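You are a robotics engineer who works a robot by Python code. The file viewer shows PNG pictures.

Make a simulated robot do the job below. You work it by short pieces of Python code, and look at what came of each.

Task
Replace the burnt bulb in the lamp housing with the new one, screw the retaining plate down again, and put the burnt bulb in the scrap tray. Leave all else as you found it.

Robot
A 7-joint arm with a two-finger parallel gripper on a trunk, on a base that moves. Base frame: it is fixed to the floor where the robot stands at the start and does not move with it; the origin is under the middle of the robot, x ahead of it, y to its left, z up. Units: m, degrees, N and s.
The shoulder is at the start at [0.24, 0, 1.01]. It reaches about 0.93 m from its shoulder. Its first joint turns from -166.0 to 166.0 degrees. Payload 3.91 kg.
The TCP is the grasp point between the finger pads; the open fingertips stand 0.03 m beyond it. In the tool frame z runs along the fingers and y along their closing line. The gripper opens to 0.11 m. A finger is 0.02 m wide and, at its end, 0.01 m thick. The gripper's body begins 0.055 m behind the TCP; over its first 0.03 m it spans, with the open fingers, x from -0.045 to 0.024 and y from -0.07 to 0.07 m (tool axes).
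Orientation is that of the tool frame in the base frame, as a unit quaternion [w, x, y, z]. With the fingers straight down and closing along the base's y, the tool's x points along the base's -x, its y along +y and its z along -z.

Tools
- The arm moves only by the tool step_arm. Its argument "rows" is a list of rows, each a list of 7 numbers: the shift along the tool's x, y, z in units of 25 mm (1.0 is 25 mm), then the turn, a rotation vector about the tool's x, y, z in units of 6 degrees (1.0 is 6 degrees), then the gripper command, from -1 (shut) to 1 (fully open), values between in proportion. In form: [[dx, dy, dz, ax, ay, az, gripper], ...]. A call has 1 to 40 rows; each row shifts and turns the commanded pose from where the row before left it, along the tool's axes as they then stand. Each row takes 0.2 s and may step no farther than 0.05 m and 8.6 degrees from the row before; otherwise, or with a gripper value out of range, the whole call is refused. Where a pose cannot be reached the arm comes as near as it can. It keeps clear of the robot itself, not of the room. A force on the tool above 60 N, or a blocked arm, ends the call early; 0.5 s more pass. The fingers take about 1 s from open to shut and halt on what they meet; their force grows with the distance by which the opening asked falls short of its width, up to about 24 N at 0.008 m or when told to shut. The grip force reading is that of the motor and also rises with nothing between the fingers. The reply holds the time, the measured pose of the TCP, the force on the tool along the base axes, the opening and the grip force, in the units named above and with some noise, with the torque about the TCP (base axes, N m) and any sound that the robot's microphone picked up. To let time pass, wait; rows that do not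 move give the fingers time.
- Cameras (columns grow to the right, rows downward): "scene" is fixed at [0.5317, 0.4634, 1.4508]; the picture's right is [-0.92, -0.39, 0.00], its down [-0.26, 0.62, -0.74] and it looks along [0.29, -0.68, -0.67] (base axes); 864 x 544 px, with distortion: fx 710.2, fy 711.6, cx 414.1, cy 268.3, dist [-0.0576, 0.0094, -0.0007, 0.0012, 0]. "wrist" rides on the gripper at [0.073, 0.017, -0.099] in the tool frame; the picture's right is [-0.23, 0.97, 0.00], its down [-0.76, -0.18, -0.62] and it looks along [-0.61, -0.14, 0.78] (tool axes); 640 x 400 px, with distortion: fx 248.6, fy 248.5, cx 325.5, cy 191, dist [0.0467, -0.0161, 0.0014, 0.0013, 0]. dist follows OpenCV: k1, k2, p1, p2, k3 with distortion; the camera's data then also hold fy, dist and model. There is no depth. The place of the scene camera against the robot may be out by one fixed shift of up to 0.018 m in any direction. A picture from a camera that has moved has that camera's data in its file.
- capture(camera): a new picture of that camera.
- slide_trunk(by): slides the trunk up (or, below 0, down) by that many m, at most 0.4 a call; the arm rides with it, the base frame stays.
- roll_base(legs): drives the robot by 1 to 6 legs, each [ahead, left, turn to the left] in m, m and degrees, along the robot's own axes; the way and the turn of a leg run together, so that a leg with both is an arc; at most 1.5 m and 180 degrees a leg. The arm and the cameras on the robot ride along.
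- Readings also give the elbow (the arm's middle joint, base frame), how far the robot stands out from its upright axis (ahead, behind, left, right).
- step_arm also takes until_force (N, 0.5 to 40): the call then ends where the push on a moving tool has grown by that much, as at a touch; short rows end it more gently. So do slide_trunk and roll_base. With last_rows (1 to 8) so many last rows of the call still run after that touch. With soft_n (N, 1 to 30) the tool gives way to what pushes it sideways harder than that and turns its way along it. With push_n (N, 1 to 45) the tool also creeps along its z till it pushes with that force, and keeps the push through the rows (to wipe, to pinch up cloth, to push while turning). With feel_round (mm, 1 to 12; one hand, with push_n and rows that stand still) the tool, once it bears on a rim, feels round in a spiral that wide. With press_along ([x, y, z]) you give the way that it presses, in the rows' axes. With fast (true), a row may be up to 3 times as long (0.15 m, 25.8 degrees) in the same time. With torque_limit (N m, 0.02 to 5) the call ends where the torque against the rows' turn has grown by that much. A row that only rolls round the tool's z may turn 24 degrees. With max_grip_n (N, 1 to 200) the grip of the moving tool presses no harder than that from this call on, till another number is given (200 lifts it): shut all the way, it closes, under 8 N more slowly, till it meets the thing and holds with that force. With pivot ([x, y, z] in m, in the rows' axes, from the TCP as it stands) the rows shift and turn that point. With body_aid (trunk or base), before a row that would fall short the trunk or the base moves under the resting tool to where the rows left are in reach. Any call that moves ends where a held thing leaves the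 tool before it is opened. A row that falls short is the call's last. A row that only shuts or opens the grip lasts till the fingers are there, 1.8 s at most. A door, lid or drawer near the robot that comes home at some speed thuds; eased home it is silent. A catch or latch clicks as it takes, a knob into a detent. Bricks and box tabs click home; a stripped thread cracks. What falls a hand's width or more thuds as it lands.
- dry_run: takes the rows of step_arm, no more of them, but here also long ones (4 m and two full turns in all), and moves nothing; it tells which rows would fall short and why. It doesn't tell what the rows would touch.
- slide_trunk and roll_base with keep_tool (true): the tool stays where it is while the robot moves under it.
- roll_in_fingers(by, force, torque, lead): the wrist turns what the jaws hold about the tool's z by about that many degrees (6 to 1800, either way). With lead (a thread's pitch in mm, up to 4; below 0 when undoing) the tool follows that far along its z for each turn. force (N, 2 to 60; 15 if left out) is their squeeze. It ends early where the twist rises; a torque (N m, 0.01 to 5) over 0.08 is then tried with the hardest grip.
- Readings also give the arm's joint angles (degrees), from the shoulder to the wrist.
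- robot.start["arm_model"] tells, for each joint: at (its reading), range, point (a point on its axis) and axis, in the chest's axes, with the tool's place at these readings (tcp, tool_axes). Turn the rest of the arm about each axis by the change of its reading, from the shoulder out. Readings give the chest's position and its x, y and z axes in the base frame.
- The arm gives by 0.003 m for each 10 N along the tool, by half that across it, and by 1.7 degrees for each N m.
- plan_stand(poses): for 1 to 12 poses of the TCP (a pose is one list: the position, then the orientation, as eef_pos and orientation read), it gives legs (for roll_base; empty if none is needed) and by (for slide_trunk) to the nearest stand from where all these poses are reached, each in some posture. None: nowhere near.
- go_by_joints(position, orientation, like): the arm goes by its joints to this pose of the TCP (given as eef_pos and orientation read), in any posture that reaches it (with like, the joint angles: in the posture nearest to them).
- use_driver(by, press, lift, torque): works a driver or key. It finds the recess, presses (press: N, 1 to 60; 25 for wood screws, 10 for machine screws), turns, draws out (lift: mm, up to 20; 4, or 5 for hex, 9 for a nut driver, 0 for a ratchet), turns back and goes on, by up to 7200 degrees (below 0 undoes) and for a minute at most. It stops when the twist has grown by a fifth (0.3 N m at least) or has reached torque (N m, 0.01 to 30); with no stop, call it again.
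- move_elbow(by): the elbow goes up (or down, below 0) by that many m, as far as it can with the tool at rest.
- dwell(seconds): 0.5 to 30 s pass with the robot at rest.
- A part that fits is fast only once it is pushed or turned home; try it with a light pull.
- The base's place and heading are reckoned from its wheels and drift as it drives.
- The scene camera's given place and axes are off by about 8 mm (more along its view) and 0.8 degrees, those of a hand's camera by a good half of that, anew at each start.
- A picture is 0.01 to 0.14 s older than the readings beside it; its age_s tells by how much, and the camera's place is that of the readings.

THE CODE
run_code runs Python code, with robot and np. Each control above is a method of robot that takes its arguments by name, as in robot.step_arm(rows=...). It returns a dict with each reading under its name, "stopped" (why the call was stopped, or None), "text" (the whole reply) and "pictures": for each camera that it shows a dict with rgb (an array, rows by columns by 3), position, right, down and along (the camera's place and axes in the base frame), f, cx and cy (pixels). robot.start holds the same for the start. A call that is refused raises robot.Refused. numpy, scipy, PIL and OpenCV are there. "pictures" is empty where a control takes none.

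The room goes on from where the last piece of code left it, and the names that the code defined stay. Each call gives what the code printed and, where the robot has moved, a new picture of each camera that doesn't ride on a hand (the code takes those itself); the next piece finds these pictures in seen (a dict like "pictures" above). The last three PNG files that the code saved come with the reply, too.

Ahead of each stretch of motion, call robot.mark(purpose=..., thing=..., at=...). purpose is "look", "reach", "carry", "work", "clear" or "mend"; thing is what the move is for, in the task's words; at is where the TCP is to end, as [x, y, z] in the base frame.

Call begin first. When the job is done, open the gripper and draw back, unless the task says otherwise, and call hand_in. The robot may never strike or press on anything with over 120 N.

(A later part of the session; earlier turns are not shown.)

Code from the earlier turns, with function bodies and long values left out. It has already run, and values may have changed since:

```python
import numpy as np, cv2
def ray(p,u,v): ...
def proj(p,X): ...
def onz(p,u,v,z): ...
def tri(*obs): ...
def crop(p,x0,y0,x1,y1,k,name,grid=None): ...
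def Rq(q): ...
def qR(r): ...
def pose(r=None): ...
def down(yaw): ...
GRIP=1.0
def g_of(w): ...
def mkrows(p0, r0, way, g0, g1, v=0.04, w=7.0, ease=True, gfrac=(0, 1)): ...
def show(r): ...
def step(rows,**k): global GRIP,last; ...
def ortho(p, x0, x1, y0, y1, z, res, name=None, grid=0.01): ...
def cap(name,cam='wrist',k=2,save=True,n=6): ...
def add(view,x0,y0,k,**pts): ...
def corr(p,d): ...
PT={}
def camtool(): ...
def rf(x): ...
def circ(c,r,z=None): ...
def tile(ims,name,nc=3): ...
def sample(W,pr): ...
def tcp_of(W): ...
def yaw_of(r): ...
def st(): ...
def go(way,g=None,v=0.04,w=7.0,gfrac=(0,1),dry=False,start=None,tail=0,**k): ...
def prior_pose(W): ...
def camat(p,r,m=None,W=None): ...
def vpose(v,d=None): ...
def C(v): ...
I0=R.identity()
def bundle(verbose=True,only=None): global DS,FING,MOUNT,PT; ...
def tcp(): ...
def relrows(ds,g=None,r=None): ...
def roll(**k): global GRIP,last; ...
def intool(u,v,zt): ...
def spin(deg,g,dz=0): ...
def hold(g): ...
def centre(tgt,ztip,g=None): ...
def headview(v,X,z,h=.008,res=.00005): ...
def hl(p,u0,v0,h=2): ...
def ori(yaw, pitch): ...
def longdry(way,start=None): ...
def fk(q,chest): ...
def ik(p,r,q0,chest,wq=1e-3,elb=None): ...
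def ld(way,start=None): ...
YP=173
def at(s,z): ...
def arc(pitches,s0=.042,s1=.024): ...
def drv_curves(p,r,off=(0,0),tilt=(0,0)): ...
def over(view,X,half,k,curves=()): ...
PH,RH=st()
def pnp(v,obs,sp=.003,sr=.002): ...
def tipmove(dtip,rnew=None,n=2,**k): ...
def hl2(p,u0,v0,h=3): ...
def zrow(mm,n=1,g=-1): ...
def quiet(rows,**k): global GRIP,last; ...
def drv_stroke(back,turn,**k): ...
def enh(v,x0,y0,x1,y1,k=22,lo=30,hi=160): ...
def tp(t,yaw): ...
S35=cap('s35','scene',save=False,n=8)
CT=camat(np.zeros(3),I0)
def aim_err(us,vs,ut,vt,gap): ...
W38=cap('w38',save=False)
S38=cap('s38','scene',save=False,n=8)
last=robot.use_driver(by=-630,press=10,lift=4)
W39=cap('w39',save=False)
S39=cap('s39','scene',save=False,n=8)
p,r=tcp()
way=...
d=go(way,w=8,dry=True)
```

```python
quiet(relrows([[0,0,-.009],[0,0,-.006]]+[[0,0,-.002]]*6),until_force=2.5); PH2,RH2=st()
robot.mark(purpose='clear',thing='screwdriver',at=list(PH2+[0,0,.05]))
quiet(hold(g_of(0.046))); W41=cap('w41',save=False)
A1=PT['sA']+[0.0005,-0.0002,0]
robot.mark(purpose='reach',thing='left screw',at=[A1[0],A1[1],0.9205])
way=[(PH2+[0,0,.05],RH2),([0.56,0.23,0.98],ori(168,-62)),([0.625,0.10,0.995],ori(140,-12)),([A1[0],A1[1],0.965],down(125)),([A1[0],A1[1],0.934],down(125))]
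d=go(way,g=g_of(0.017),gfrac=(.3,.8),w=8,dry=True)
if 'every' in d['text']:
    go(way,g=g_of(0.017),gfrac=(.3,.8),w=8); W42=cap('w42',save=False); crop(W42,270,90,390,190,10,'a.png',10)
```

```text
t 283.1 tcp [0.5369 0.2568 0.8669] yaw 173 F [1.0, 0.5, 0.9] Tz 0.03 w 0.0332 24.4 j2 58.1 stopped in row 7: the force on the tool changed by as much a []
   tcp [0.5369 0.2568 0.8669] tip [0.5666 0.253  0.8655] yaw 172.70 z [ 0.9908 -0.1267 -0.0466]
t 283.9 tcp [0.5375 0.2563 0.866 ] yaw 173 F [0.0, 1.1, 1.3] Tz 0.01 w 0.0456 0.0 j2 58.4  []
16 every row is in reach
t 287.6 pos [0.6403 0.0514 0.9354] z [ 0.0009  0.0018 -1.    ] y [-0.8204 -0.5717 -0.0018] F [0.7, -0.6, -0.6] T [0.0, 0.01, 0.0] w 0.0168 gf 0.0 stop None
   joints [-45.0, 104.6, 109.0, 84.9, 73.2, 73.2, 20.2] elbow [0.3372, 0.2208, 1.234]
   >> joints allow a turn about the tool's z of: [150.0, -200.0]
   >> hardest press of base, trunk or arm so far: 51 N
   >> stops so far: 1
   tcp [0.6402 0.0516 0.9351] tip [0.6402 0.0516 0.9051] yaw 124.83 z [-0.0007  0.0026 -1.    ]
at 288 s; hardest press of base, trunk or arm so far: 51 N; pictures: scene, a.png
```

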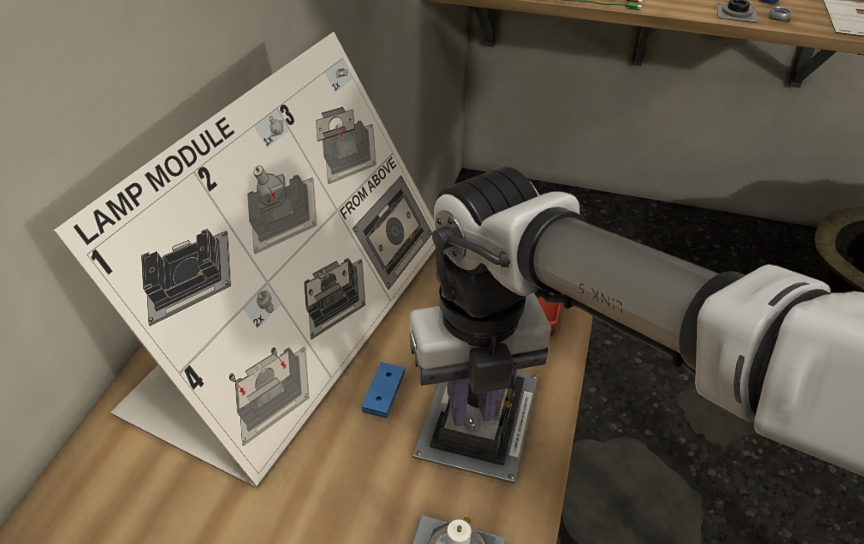

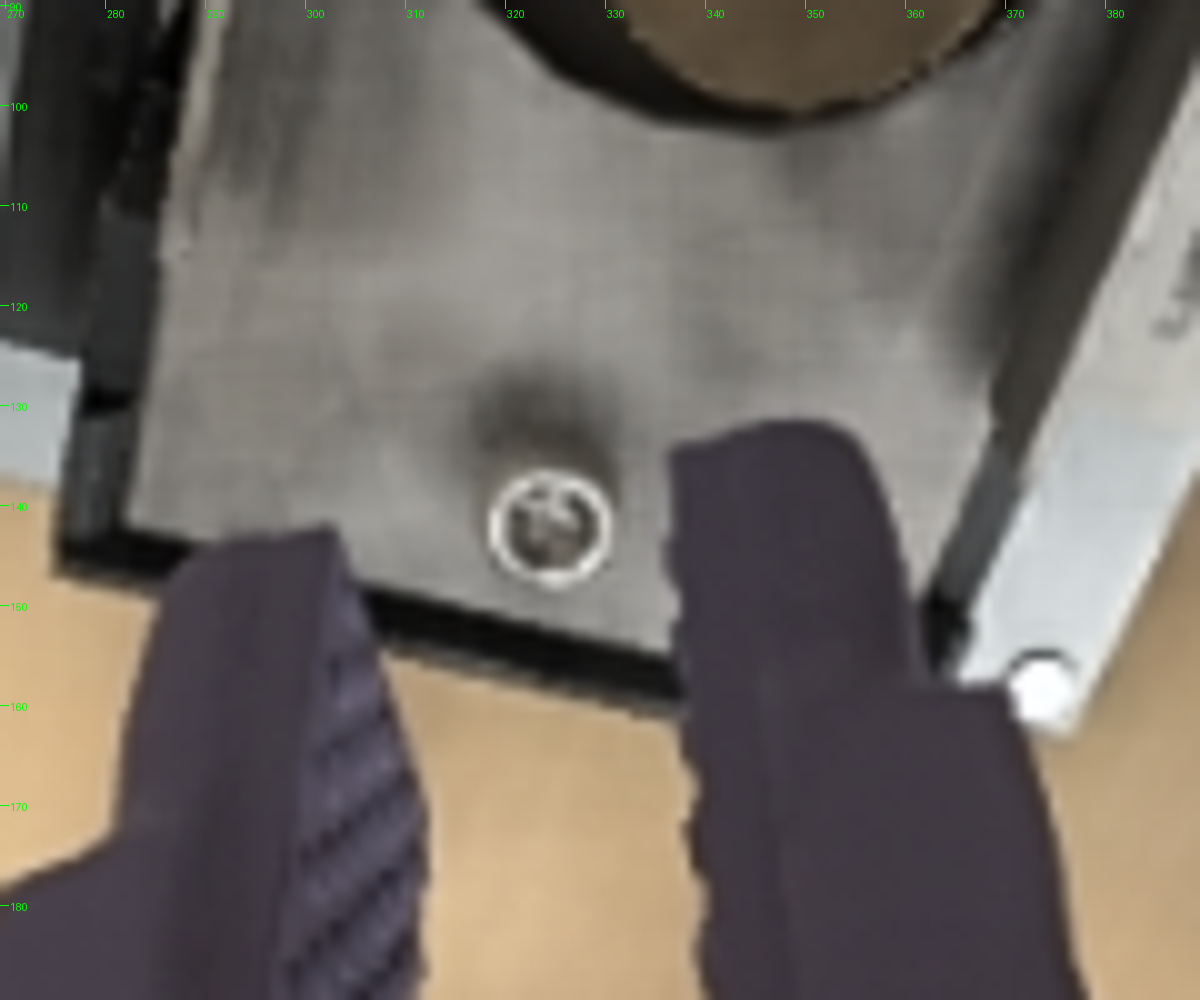

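```python
p,r=tcp(); e=intool(324.5,142.2,p[2]-0.893); print(e); d=r.apply([e[0],e[1],0])
quiet(relrows([d*.5+[0,0,-.006],d*.5+[0,0,-.005]]+[[0,0,-.001]]*7),until_force=2.0)
W43=cap('w43',save=False); a=crop(W43,290,120,360,185,9,'a.png',10); print(intool(324,156,.027))
```

```text
[0.0003 0.0005 0.0421]
t 289.8 tcp [0.6383 0.051  0.9195] yaw 125 F [-0.2, 0.1, -0.2] Tz 0.0 w 0.0167 0.1 j2 103.5 stopped in row 8: the force on the tool changed by as much a []
[-0.0002  0.0001  0.027 ]
at 290 s; hardest press of base, trunk or arm so far: 51 N; pictures: scene, a.png
```

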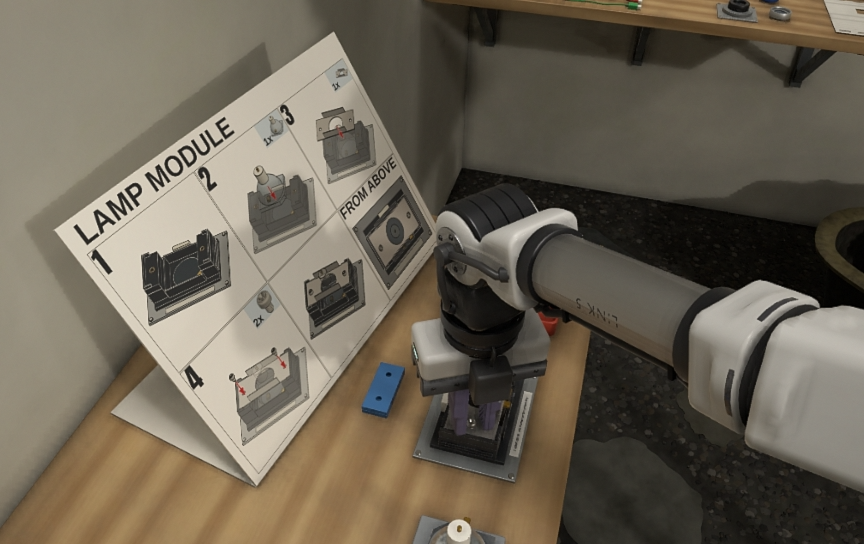

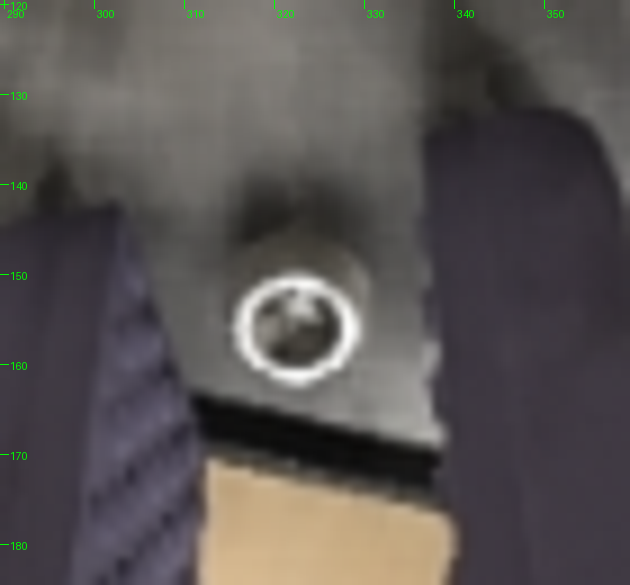

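```python
robot.mark(purpose='work',thing='left screw, roll out with the fingers',at=[A1[0],A1[1],0.926])
quiet([[0.0002/.025,-0.0006/.025,-0.0003/.025,0,0,0,GRIP]])
roll(by=-1800,force=15,lead=-0.7)
W44=cap('w44',save=False); S44=cap('s44','scene',save=False,n=8)
tile([crop(W44,295,120,355,180,10,'a.png',10),crop(S44,441,390,501,450,10,'a.png',10)],'a.png')
```

```text
t 290.2 tcp [0.64   0.0524 0.9192] yaw 125 F [0.0, 0.8, 1.8] Tz 0.02 w 0.0168 0.0 j2 103.4  []
t 346.9 pos [0.6392 0.0521 0.927 ] z [ 0.0053 -0.0027 -1.    ] y [0.8116 0.5841 0.0027] F [0.5, -0.1, -0.4] T [0.0, 0.0, 0.01] w 0.0077 gf 18.5 stop it has come off its thread and is still held
   joints [-40.9, 112.3, 121.0, 85.3, 62.4, 63.3, -157.5] elbow [0.3433, 0.1986, 1.2782]
   >> hardest press of base, trunk or arm so far: 51 N
   >> stops so far: 1
   >> fingers rolled: -900.0
   >> strokes: 6
   >> stopped: it has come off its thread and is still held
   tcp [0.6394 0.0515 0.9269] tip [0.6396 0.0515 0.8969] yaw -54.24 z [ 0.0059 -0.001  -1.    ]
at 347 s; hardest press of base, trunk or arm so far: 51 N; pictures: scene, a.png
```

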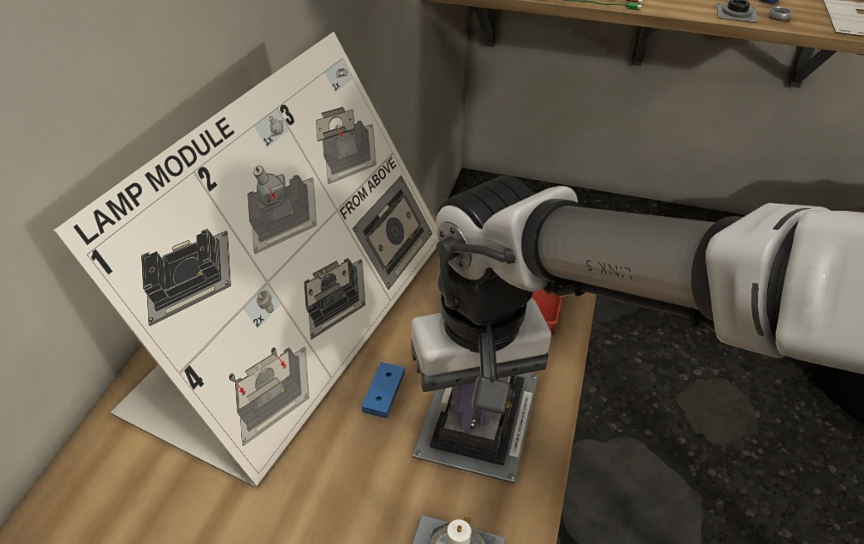

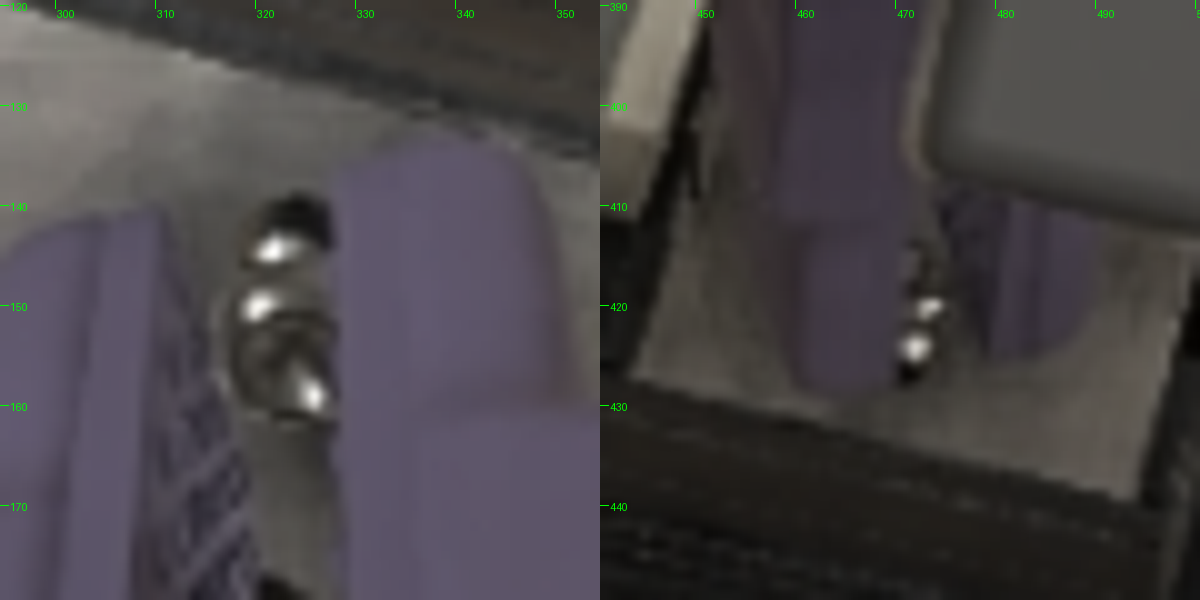

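```python
H1=PT['h1']+[0.0005,-0.0002,0]; H2=PT['h2']+[0.0005,-0.0002,0]
robot.mark(purpose='carry',thing='left screw, to the screw rest',at=[H1[0],H1[1],0.892])
p,r=tcp()
way=[(p+[0,0,.015],r),([0.655,0.052,0.965],down(280)),([0.70,0.047,0.965],down(200)),([0.74,0.039,0.94],down(125)),([H1[0],H1[1],0.912],down(110))]
d=go(way,w=8.3,v=.025,dry=True)
if 'every' in d['text']:
    go(way,w=8.3,v=.025); W45=cap('w45',save=False); S45=cap('s45','scene',save=False,n=8)
    tile([crop(W45,285,105,365,185,9,'a.png',10),crop(S45,345,345,425,425,9,'a.png',10)],'a.png')
    crop(S45,440,340,530,450,9,'b.png',10)
```

```text
26 every row is in reach
t 352.5 pos [0.7466 0.0377 0.9134] z [-0.0011 -0.0016 -1.    ] y [-0.9385 -0.3454  0.0016] F [0.0, -0.8, 0.7] T [0.01, 0.03, 0.03] w 0.0077 gf 18.5 stop None
   joints [-26.9, 92.5, 103.7, 48.6, 78.9, 81.5, 49.2] elbow [0.398, 0.1307, 1.1648]
   >> joints allow a turn about the tool's z of: [120.0, -220.0]
   >> hardest press of base, trunk or arm so far: 51 N
   >> stops so far: 1
   tcp [0.7477 0.0375 0.9129] tip [0.7476 0.0374 0.8829] yaw 110.22 z [-0.0008 -0.0019 -1.    ]
at 353 s; hardest press of base, trunk or arm so far: 51 N; pictures: scene, a.png, b.png
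```

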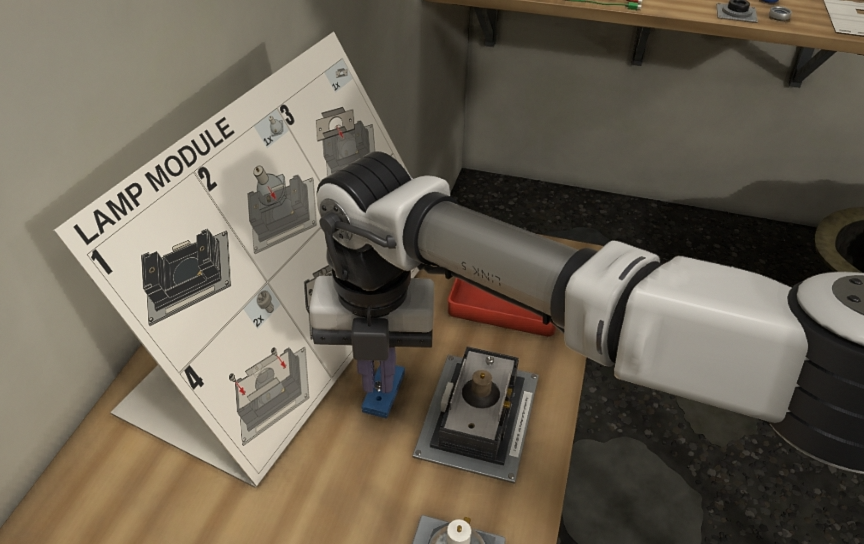

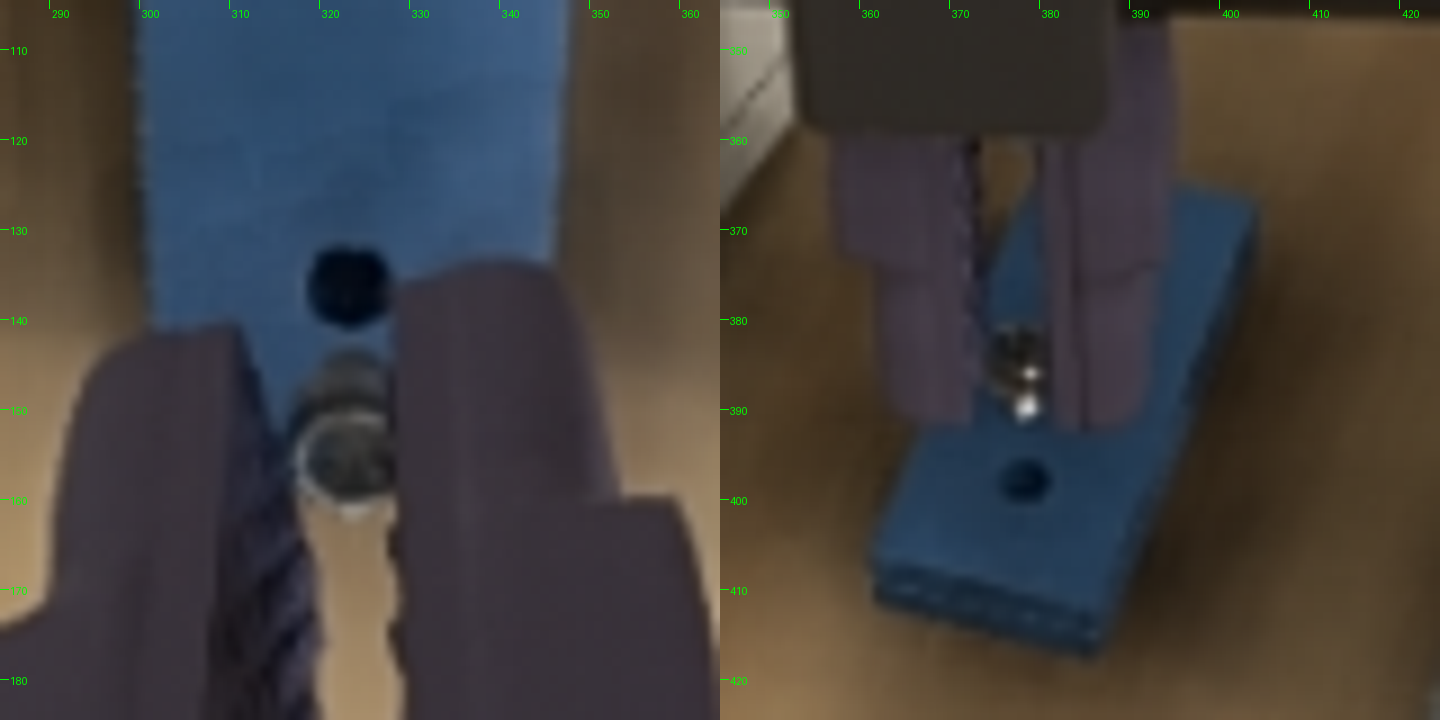

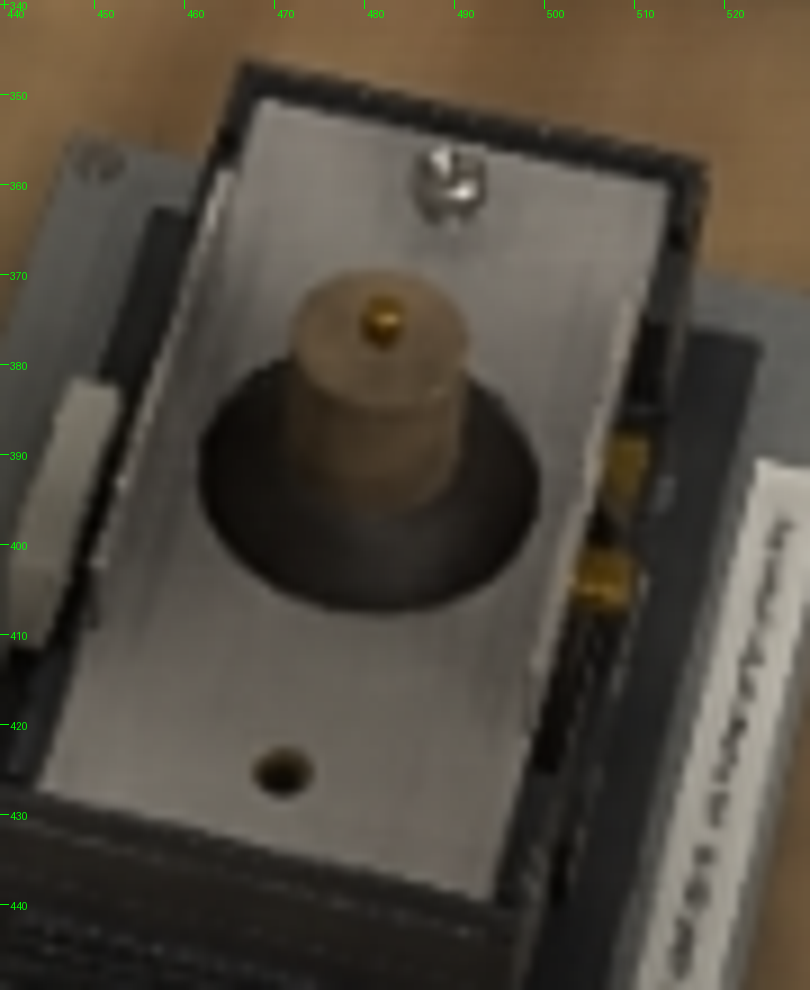

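```python
p,r=tcp()
h=intool(323.3,136.3,p[2]-0.861); s_=intool(323.7,147.0,.0377); print('hole',h,'shank',s_,'head',intool(323.7,155.6,.027))
d=r.apply([h[0]-s_[0],h[1]-s_[1],0]); print(d)
quiet(relrows([d*.5+[0,0,-.005],d*.5+[0,0,-.005]])+hold(-1))
W46=cap('w46',save=False); S46=cap('s46','scene',save=False,n=8)
tile([crop(W46,305,125,345,165,16,'a.png',5),crop(S46,358,375,398,415,16,'a.png',5)],'a.png')
p,r=tcp(); print(proj(CT,[[s_[0],s_[1],p[2]-.861]]))
```

```text
hole [-0.0005 -0.0005  0.0519] shank [-0.0004 -0.0002  0.0377] head [ 0.0001 -0.      0.027 ]
[ 0.0003  0.0002 -0.    ]
t 353.4 tcp [0.7475 0.0367 0.9025] yaw 110 F [0.0, -0.3, -0.5] Tz 0.01 w 0.0077 19.4 j2 91.7  []
[[323.723  143.8728]]
at 353 s; hardest press of base, trunk or arm so far: 51 N; pictures: scene, a.png
```

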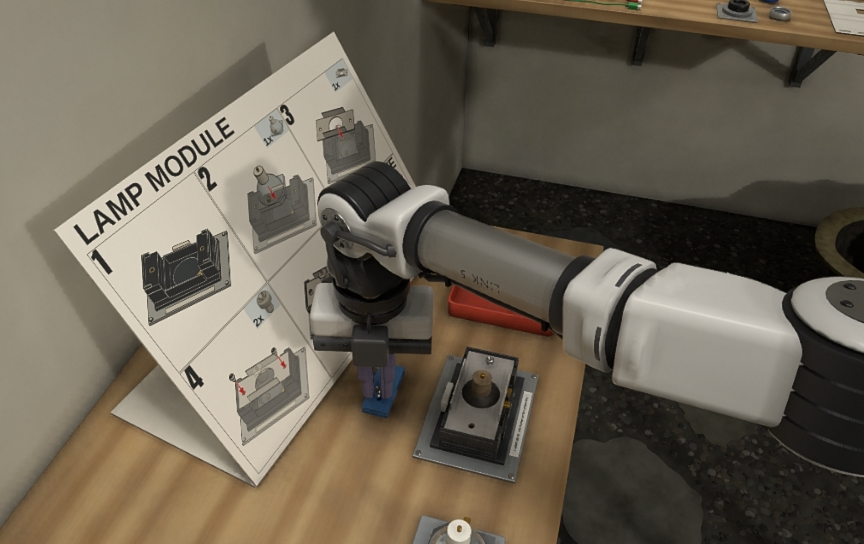

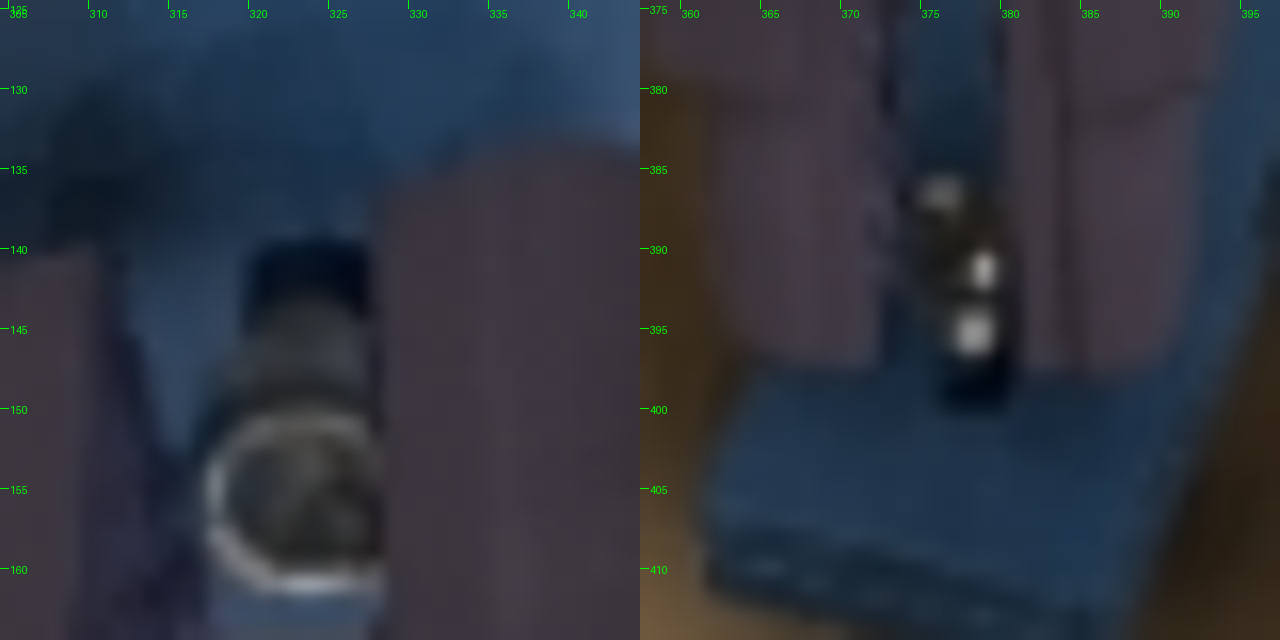

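```python
p,r=quiet(zrow(14,14),until_force=2.5)
W47=cap('w47',save=False); S47=cap('s47','scene',save=False,n=8)
tile([crop(W47,305,125,345,165,16,'a.png',5),crop(S47,358,375,398,415,16,'a.png',5)],'a.png')
```

```text
t 356.3 tcp [0.7477 0.0369 0.8944] yaw 110 F [-0.7, 0.4, 0.4] Tz 0.01 w 0.0077 18.8 j2 91.0 stopped in row 12: the force on the tool changed by as much  []
at 356 s; hardest press of base, trunk or arm so far: 51 N; pictures: scene, a.png
```

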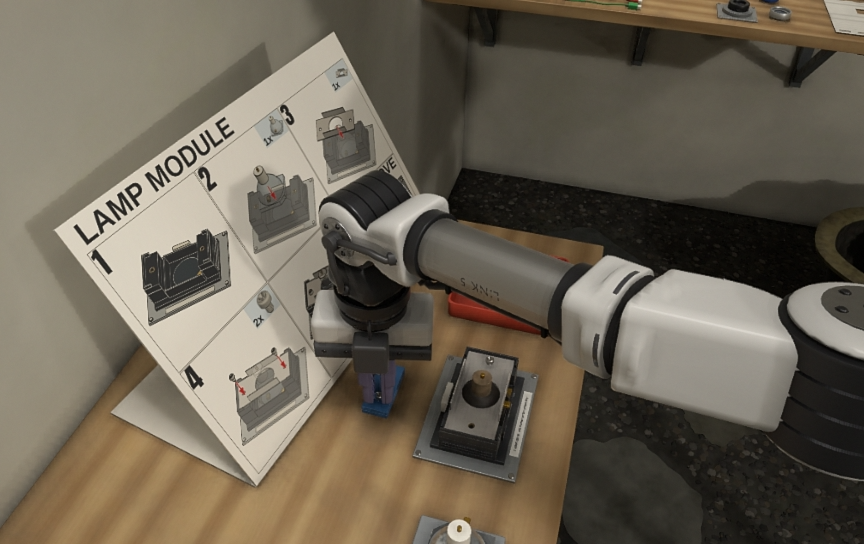

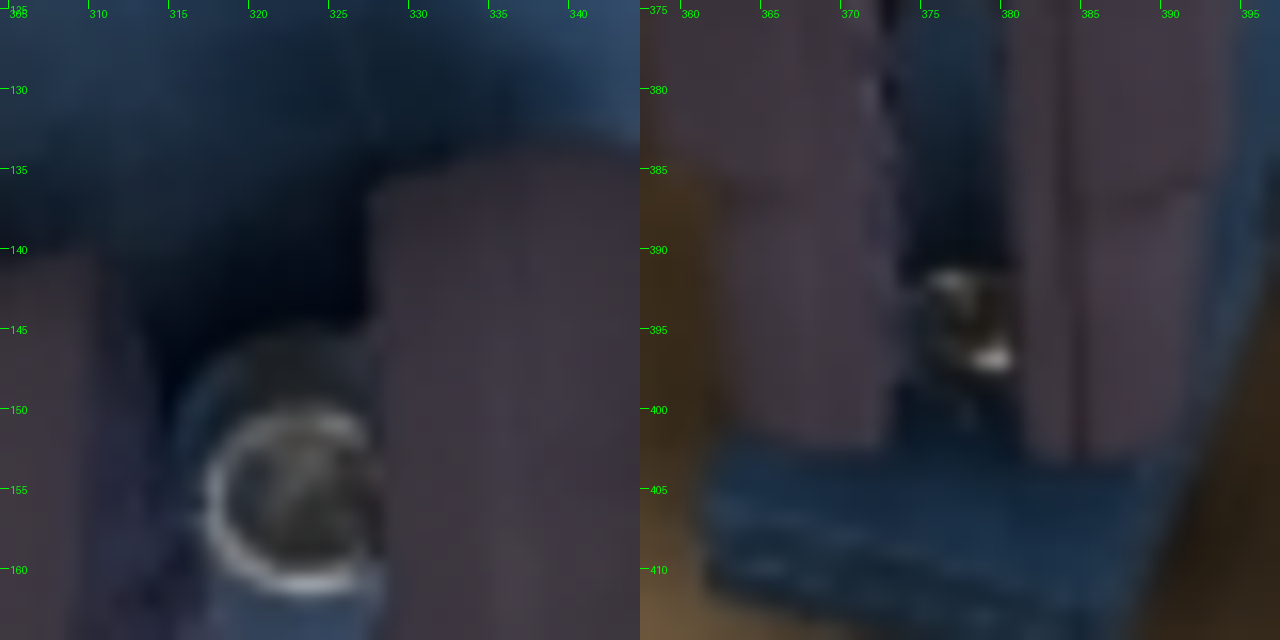

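```python
PH1,_=tcp()
robot.mark(purpose='clear',thing='left screw',at=list(PH1+[0,0,.03]))
quiet(hold(g_of(0.017))); W48=cap('w48',save=False)
B1=PT['sB']+[0.0008,-0.0002,0]
robot.mark(purpose='reach',thing='right screw',at=[B1[0],B1[1],0.9205])
way=[(PH1+[0,0,.025],down(110)),([0.73,0.02,0.955],down(113)),([0.67,-0.028,0.962],down(122)),([B1[0],B1[1],0.95],down(125)),([B1[0],B1[1],0.934],down(125))]
go(way,v=.03); W49=cap('w49',save=False); S49=cap('s49','scene',save=False,n=8)
tile([crop(W48,305,125,345,165,16,'a.png',5),crop(S49,358,375,398,415,16,'a.png',5),crop(W49,305,120,345,160,16,'a.png',5)],'a.png')
```

```text
t 357.0 tcp [0.7477 0.0369 0.8944] yaw 110 F [-0.1, -0.2, 0.8] Tz 0.0 w 0.0163 0.2 j2 91.0  []
t 359.0 pos [ 0.648  -0.0327  0.9324] z [ 0.0055  0.0062 -1.    ] y [-0.8194 -0.5732 -0.008 ] F [0.4, 0.4, -0.5] T [0.01, 0.0, -0.02] w 0.0163 gf 0.0 stop None
   joints [-37.1, 99.3, 103.6, 83.2, 79.3, 77.8, 10.9] elbow [0.3708, 0.1853, 1.2065]
   >> joints allow a turn about the tool's z of: [160.0, -200.0]
   >> hardest press of base, trunk or arm so far: 51 N
   >> stops so far: 1
   tcp [ 0.6484 -0.0332  0.9321] tip [ 0.6485 -0.033   0.9021] yaw 124.96 z [ 0.0049  0.0051 -1.    ]
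at 359 s; hardest press of base, trunk or arm so far: 51 N; pictures: scene, a.png
```

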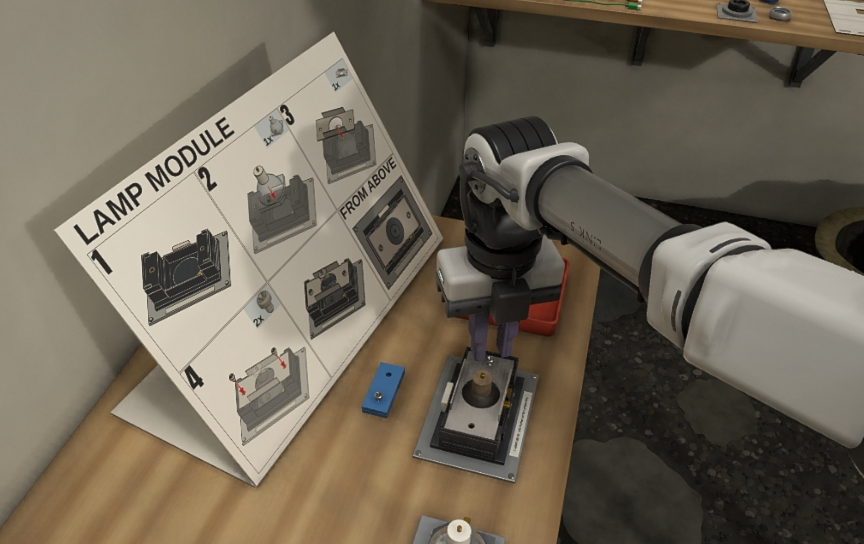

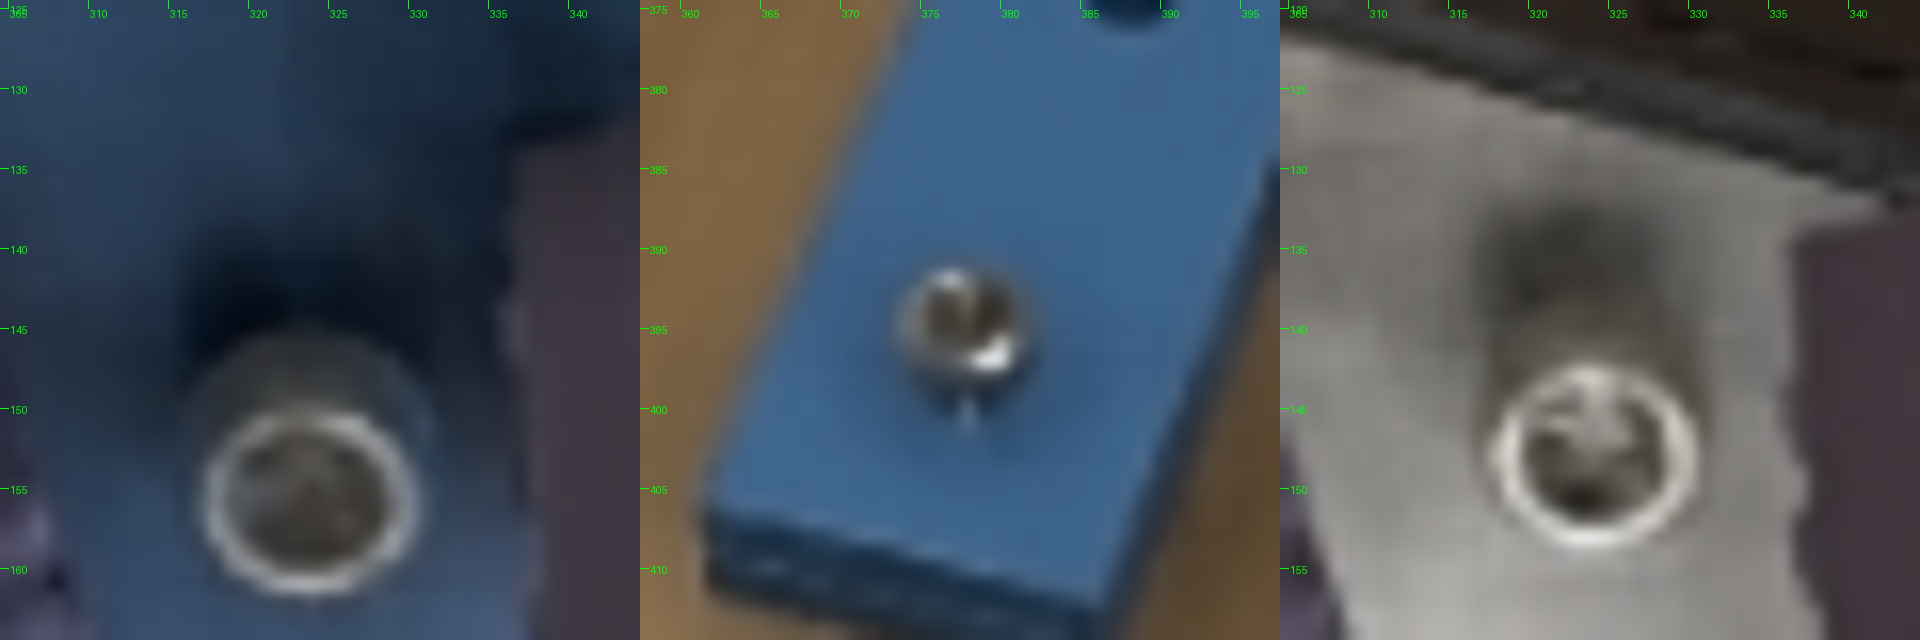

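```python
p,r=tcp(); e=intool(324.0,148.0,p[2]-0.893); print(e); d=r.apply([e[0],e[1],0])
quiet(relrows([d*.4+[0,0,-.004],d*.4+[0,0,-.004]]+[[0,0,-.001]]*7),until_force=2.0)
W50=cap('w50',save=False); a=crop(W50,305,135,345,175,16,'a.png',5)
```

```text
[-0.0018 -0.0003  0.0391]
t 361.4 tcp [ 0.6468 -0.0305  0.9203] yaw 125 F [0.1, 0.9, -0.4] Tz -0.01 w 0.0163 0.1 j2 98.4 stopped in row 9: the force on the tool changed by as much a []
at 361 s; hardest press of base, trunk or arm so far: 51 N; pictures: scene, a.png
```

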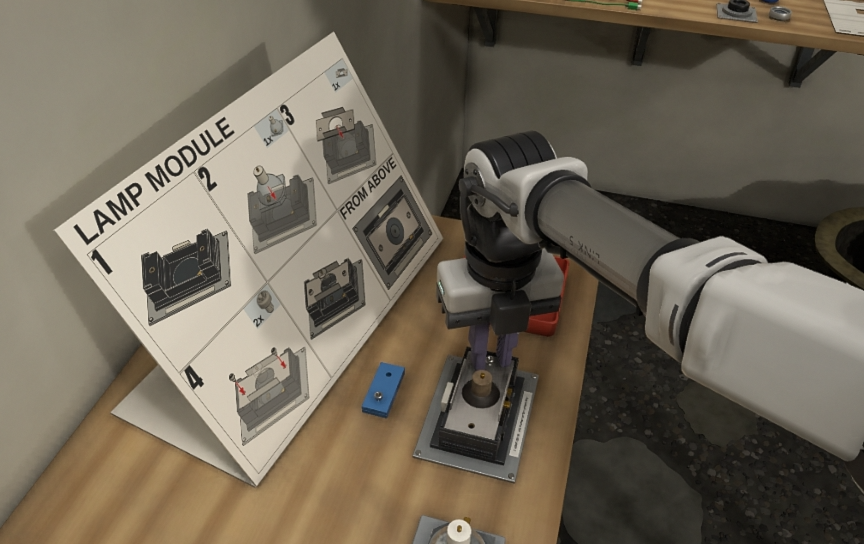

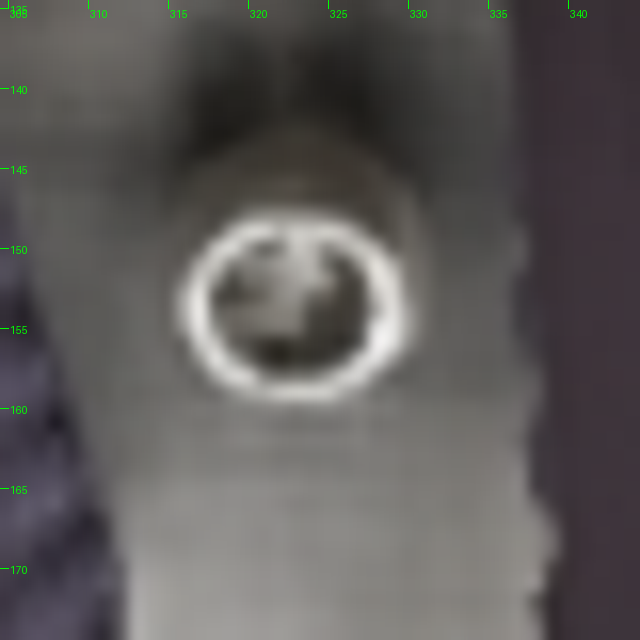

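```python
robot.mark(purpose='work',thing='right screw, roll out with the fingers',at=[B1[0],B1[1],0.926])
e=intool(322.8,153.5,.0272); print(e)
quiet([[e[0]*.6/.025,e[1]*.6/.025,-0.0001/.025,0,0,0,GRIP]])
roll(by=-1800,force=15,lead=-0.7)
W51=cap('w51',save=False); S51=cap('s51','scene',save=False,n=8)
tile([crop(W51,295,120,355,180,10,'a.png',10),crop(S51,459,330,519,390,10,'a.png',10)],'a.png')
```

```text
[ 0.0014 -0.0002  0.0272]
t 361.7 tcp [ 0.6486 -0.0302  0.9194] yaw 125 F [-0.8, 0.5, -0.1] Tz 0.03 w 0.0163 0.1 j2 98.4  []
t 406.6 pos [ 0.649  -0.0317  0.9283] z [ 0.0107 -0.001  -0.9999] y [0.8126 0.5827 0.0081] F [-0.5, 0.5, 0.4] T [0.01, 0.03, -0.03] w 0.0075 gf 18.6 stop it has come off its thread and is still held
   joints [-33.7, 109.3, 117.0, 83.8, 66.3, 66.5, -166.4] elbow [0.3701, 0.1629, 1.2638]
   >> hardest press of base, trunk or arm so far: 51 N
   >> stops so far: 1
   >> fingers rolled: -720.0
   >> strokes: 5
   >> stopped: it has come off its thread and is still held
   tcp [ 0.6485 -0.0316  0.9288] tip [ 0.6488 -0.0316  0.8988] yaw -54.35 z [ 0.0106 -0.0012 -0.9999]
at 407 s; hardest press of base, trunk or arm so far: 51 N; pictures: scene, a.png
```

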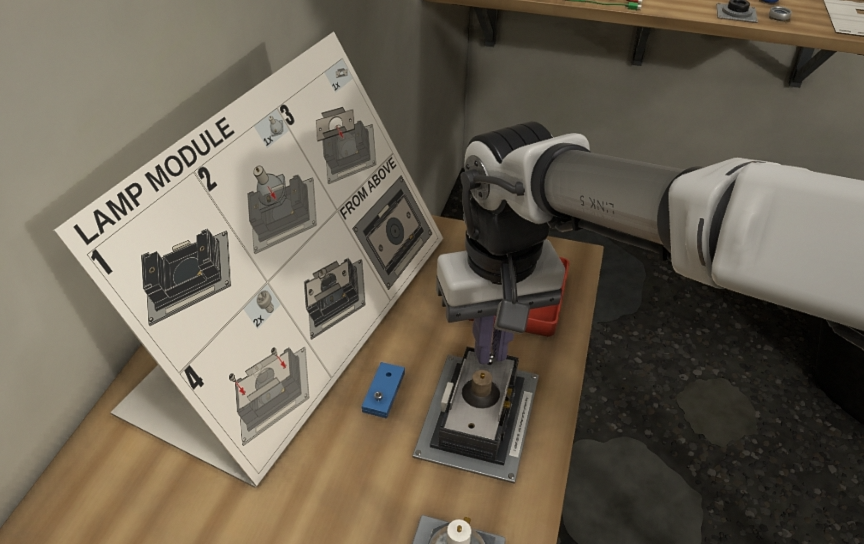

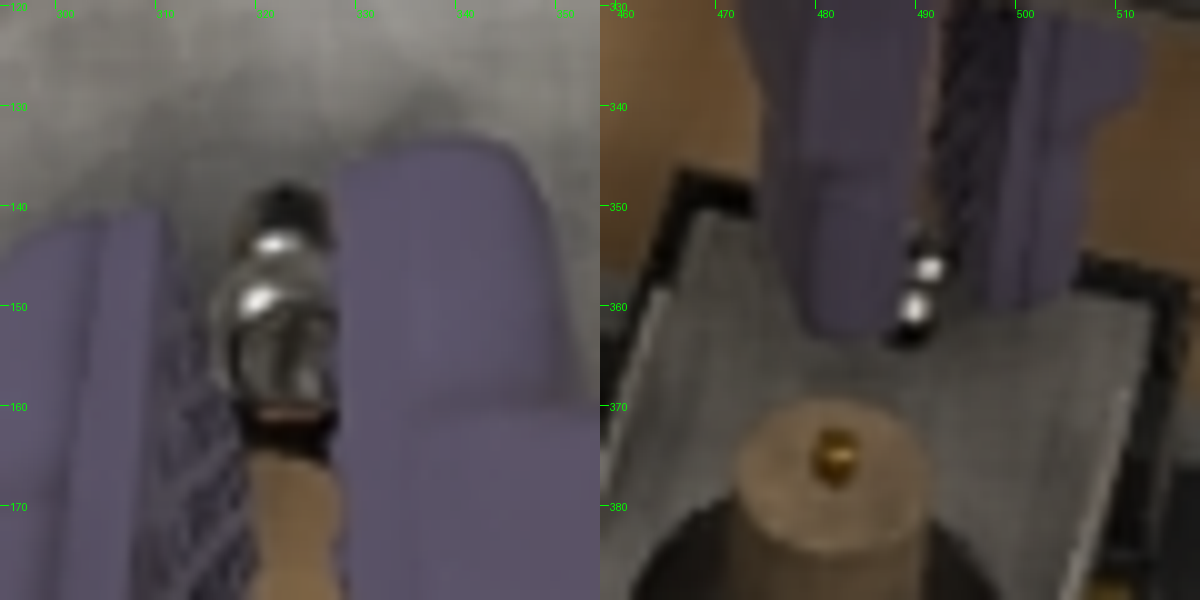

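```python
H2=PT['h2']+(PH1-PT['h1'])*[1,1,0]
robot.mark(purpose='carry',thing='right screw, to the screw rest',at=[H2[0],H2[1],0.894])
p,r=tcp()
way=[(p+[0,0,.015],r),([0.663,-0.03,0.965],down(280)),([0.705,-0.015,0.965],down(200)),([0.744,0.002,0.94],down(125)),([H2[0],H2[1],0.908],down(110))]
d=go(way,w=8.3,v=.025,dry=True)
if 'every' in d['text']:
    go(way,w=8.3,v=.025); W52=cap('w52',save=False); S52=cap('s52','scene',save=False,n=8)
    tile([crop(W52,305,125,345,165,16,'a.png',5),crop(S52,368,350,408,390,16,'a.png',5)],'a.png')
```

```text
26 every row is in reach
t 412.5 pos [0.7506 0.0031 0.9068] z [ 0.0011  0.0016 -1.    ] y [-0.9394 -0.3427 -0.0016] F [-0.9, -0.1, -0.7] T [-0.02, -0.01, -0.03] w 0.0075 gf 18.6 stop None
   joints [-23.2, 91.7, 103.6, 46.7, 79.3, 81.4, 47.4] elbow [0.4083, 0.1081, 1.16]
   >> joints allow a turn about the tool's z of: [120.0, -220.0]
   >> hardest press of base, trunk or arm so far: 51 N
   >> stops so far: 1
   tcp [0.7509 0.003  0.9067] tip [0.7509 0.003  0.8767] yaw 110.04 z [ 0.      0.0001 -1.    ]
at 412 s; hardest press of base, trunk or arm so far: 51 N; pictures: scene, a.png
```

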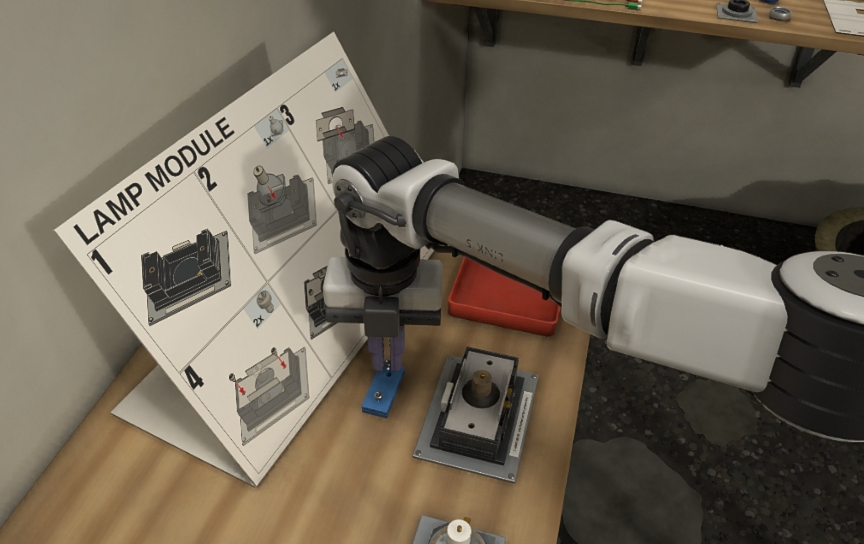

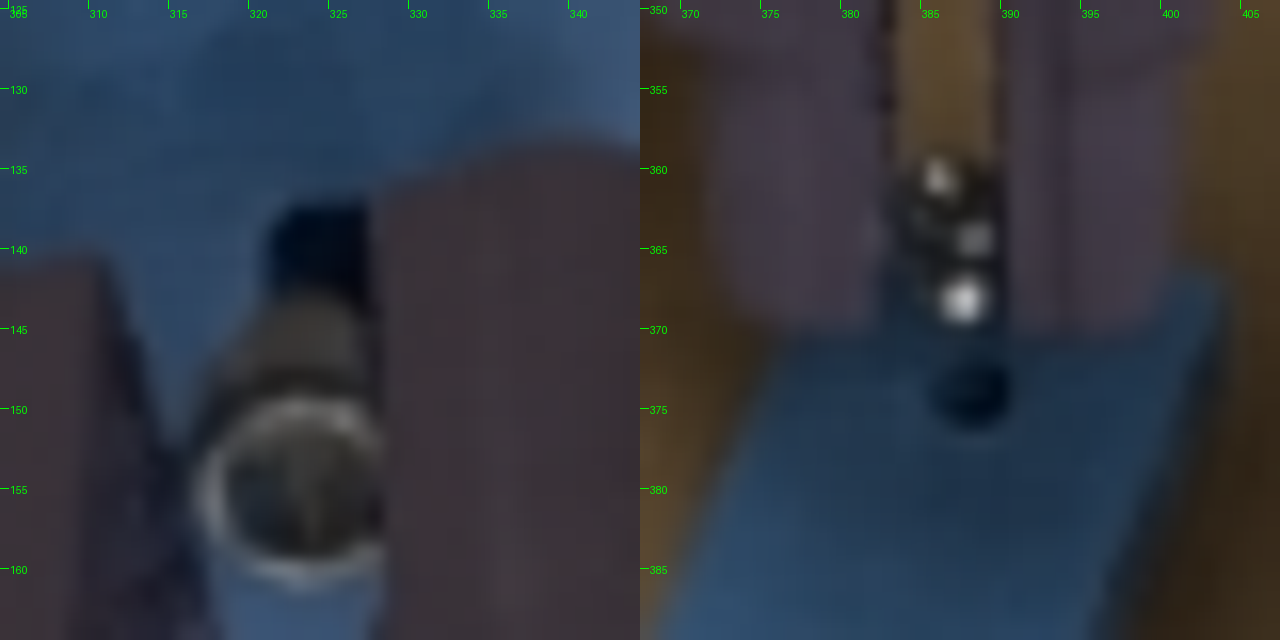

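```python
p,r=tcp()
h=intool(325.7,141.3,p[2]-0.861); s_=intool(323.6,146.2,.0377); print(h,s_)
d=r.apply([h[0]-s_[0],h[1]-s_[1],0])
quiet(relrows([d*.8+[0,0,-.0045]])+hold(-1))
W53=cap('w53',save=False); a=crop(W53,305,125,345,165,16,'a.png',5)
p,r=tcp(); print(proj(CT,[[s_[0],s_[1],p[2]-.861]]))
```

```text
[-0.0011  0.0009  0.0457] [ 0.0002 -0.0001  0.0377]
t 413.0 tcp [0.751  0.0033 0.9016] yaw 110 F [0.4, -0.4, 0.0] Tz 0.0 w 0.0075 18.7 j2 91.4  []
[[323.6193 143.7976]]
at 413 s; hardest press of base, trunk or arm so far: 51 N; pictures: scene, a.png
```

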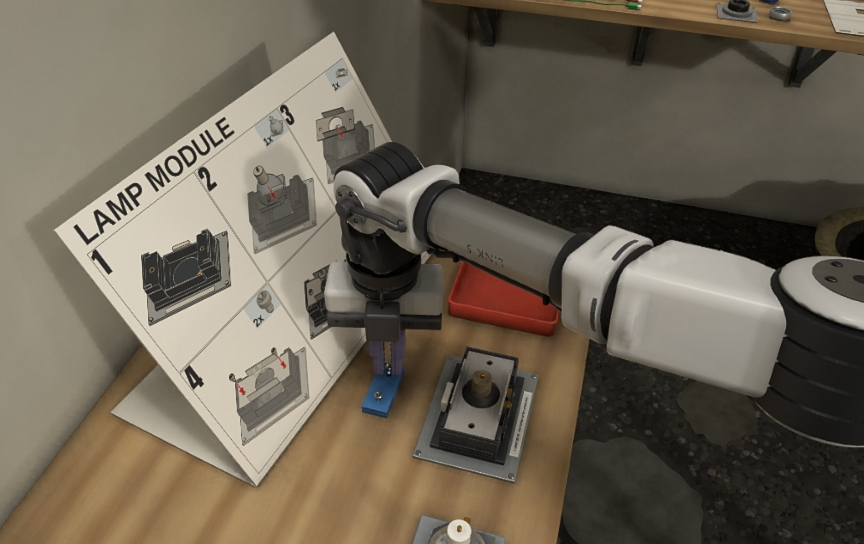

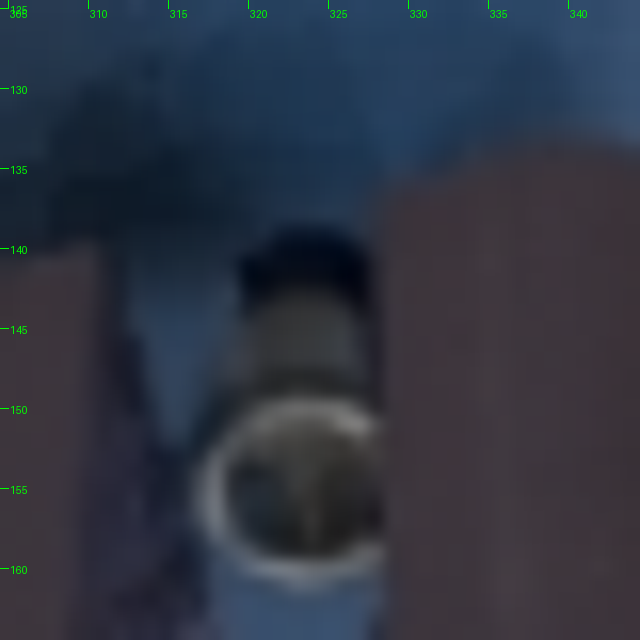

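```python
PH2s,r=quiet(zrow(12,12),until_force=2.5)
if PH2s[2]<0.8965:
    robot.mark(purpose='clear',thing='right screw',at=list(PH2s+[0,0,.03]))
    quiet(hold(g_of(0.017)))
W54=cap('w54',save=False); a=crop(W54,305,125,345,165,16,'a.png',5)
print('white top corner',tri((C('w3'),243,39),(C('s0'),447.3,381.8)),tri((C('w3'),256.5,79.5),(C('s0'),440.7,402)))
HC=(PT['sA']+PT['sB'])/2; eL=(PT['sA']-PT['sB'])*[1,1,0]; eL/=np.linalg.norm(eL); eS=np.array([eL[1],-eL[0],0]); HY=np.degrees(np.arctan2(eL[1],eL[0]))
def loc(X): X=np.array(X)-HC*[1,1,0]; return np.array([X@eS,X@eL,X[2]])
def wl(a,b,z): return HC*[1,1,0]+a*eS+b*eL+[0,0,z]
print(HC,HY)
for n in ('f2','f3','p1','p2','p3','p4','r1','r2','r3','r4','neck','pin','k1','k2','k4'): print(n,loc(PT[n]))
print('f1',loc(tri((C('w1'),335.5,100),(C('w2b'),203,72),(C('w5'),328.5,114.5))[0]))
```

```text
t 415.5 tcp [0.7487 0.0034 0.8939] yaw 110 F [-0.3, 0.2, 0.1] Tz 0.01 w 0.0075 18.7 j2 90.8 stopped in row 10: the force on the tool changed by as much  []
t 416.3 tcp [0.7486 0.0033 0.8939] yaw 110 F [-0.7, -0.7, 0.6] Tz 0.01 w 0.0165 0.1 j2 90.8  []
white top corner (array([0.682 , 0.0006, 0.8748]), [0.0005, 0.0005]) (array([0.68  , 0.0271, 0.874 ]), [0.0004, 0.0004])
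[0.6434 0.0101 0.8904] 96.12354452805921
f2 [0.0244 0.0302 0.899 ]
f3 [ 0.024  -0.0298  0.8982]
p1 [-0.0244  0.0523  0.887 ]
p2 [0.0247 0.0519 0.8878]
p3 [ 0.0248 -0.0528  0.8865]
p4 [-0.0251 -0.0513  0.8879]
r1 [-0.0282  0.0554  0.8899]
r2 [0.0286 0.0553 0.8894]
r3 [ 0.0274 -0.0545  0.8902]
r4 [-0.0283 -0.0544  0.8898]
neck [-0.0001 -0.      0.9111]
pin [-0.0002  0.0005  0.9157]
k1 [-0.0515  0.0698  0.8536]
k2 [0.0519 0.0695 0.8534]
k4 [-0.0516 -0.0693  0.8529]
f1 [-0.0233  0.031   0.894 ]
at 416 s; hardest press of base, trunk or arm so far: 51 N; pictures: scene, a.png
```

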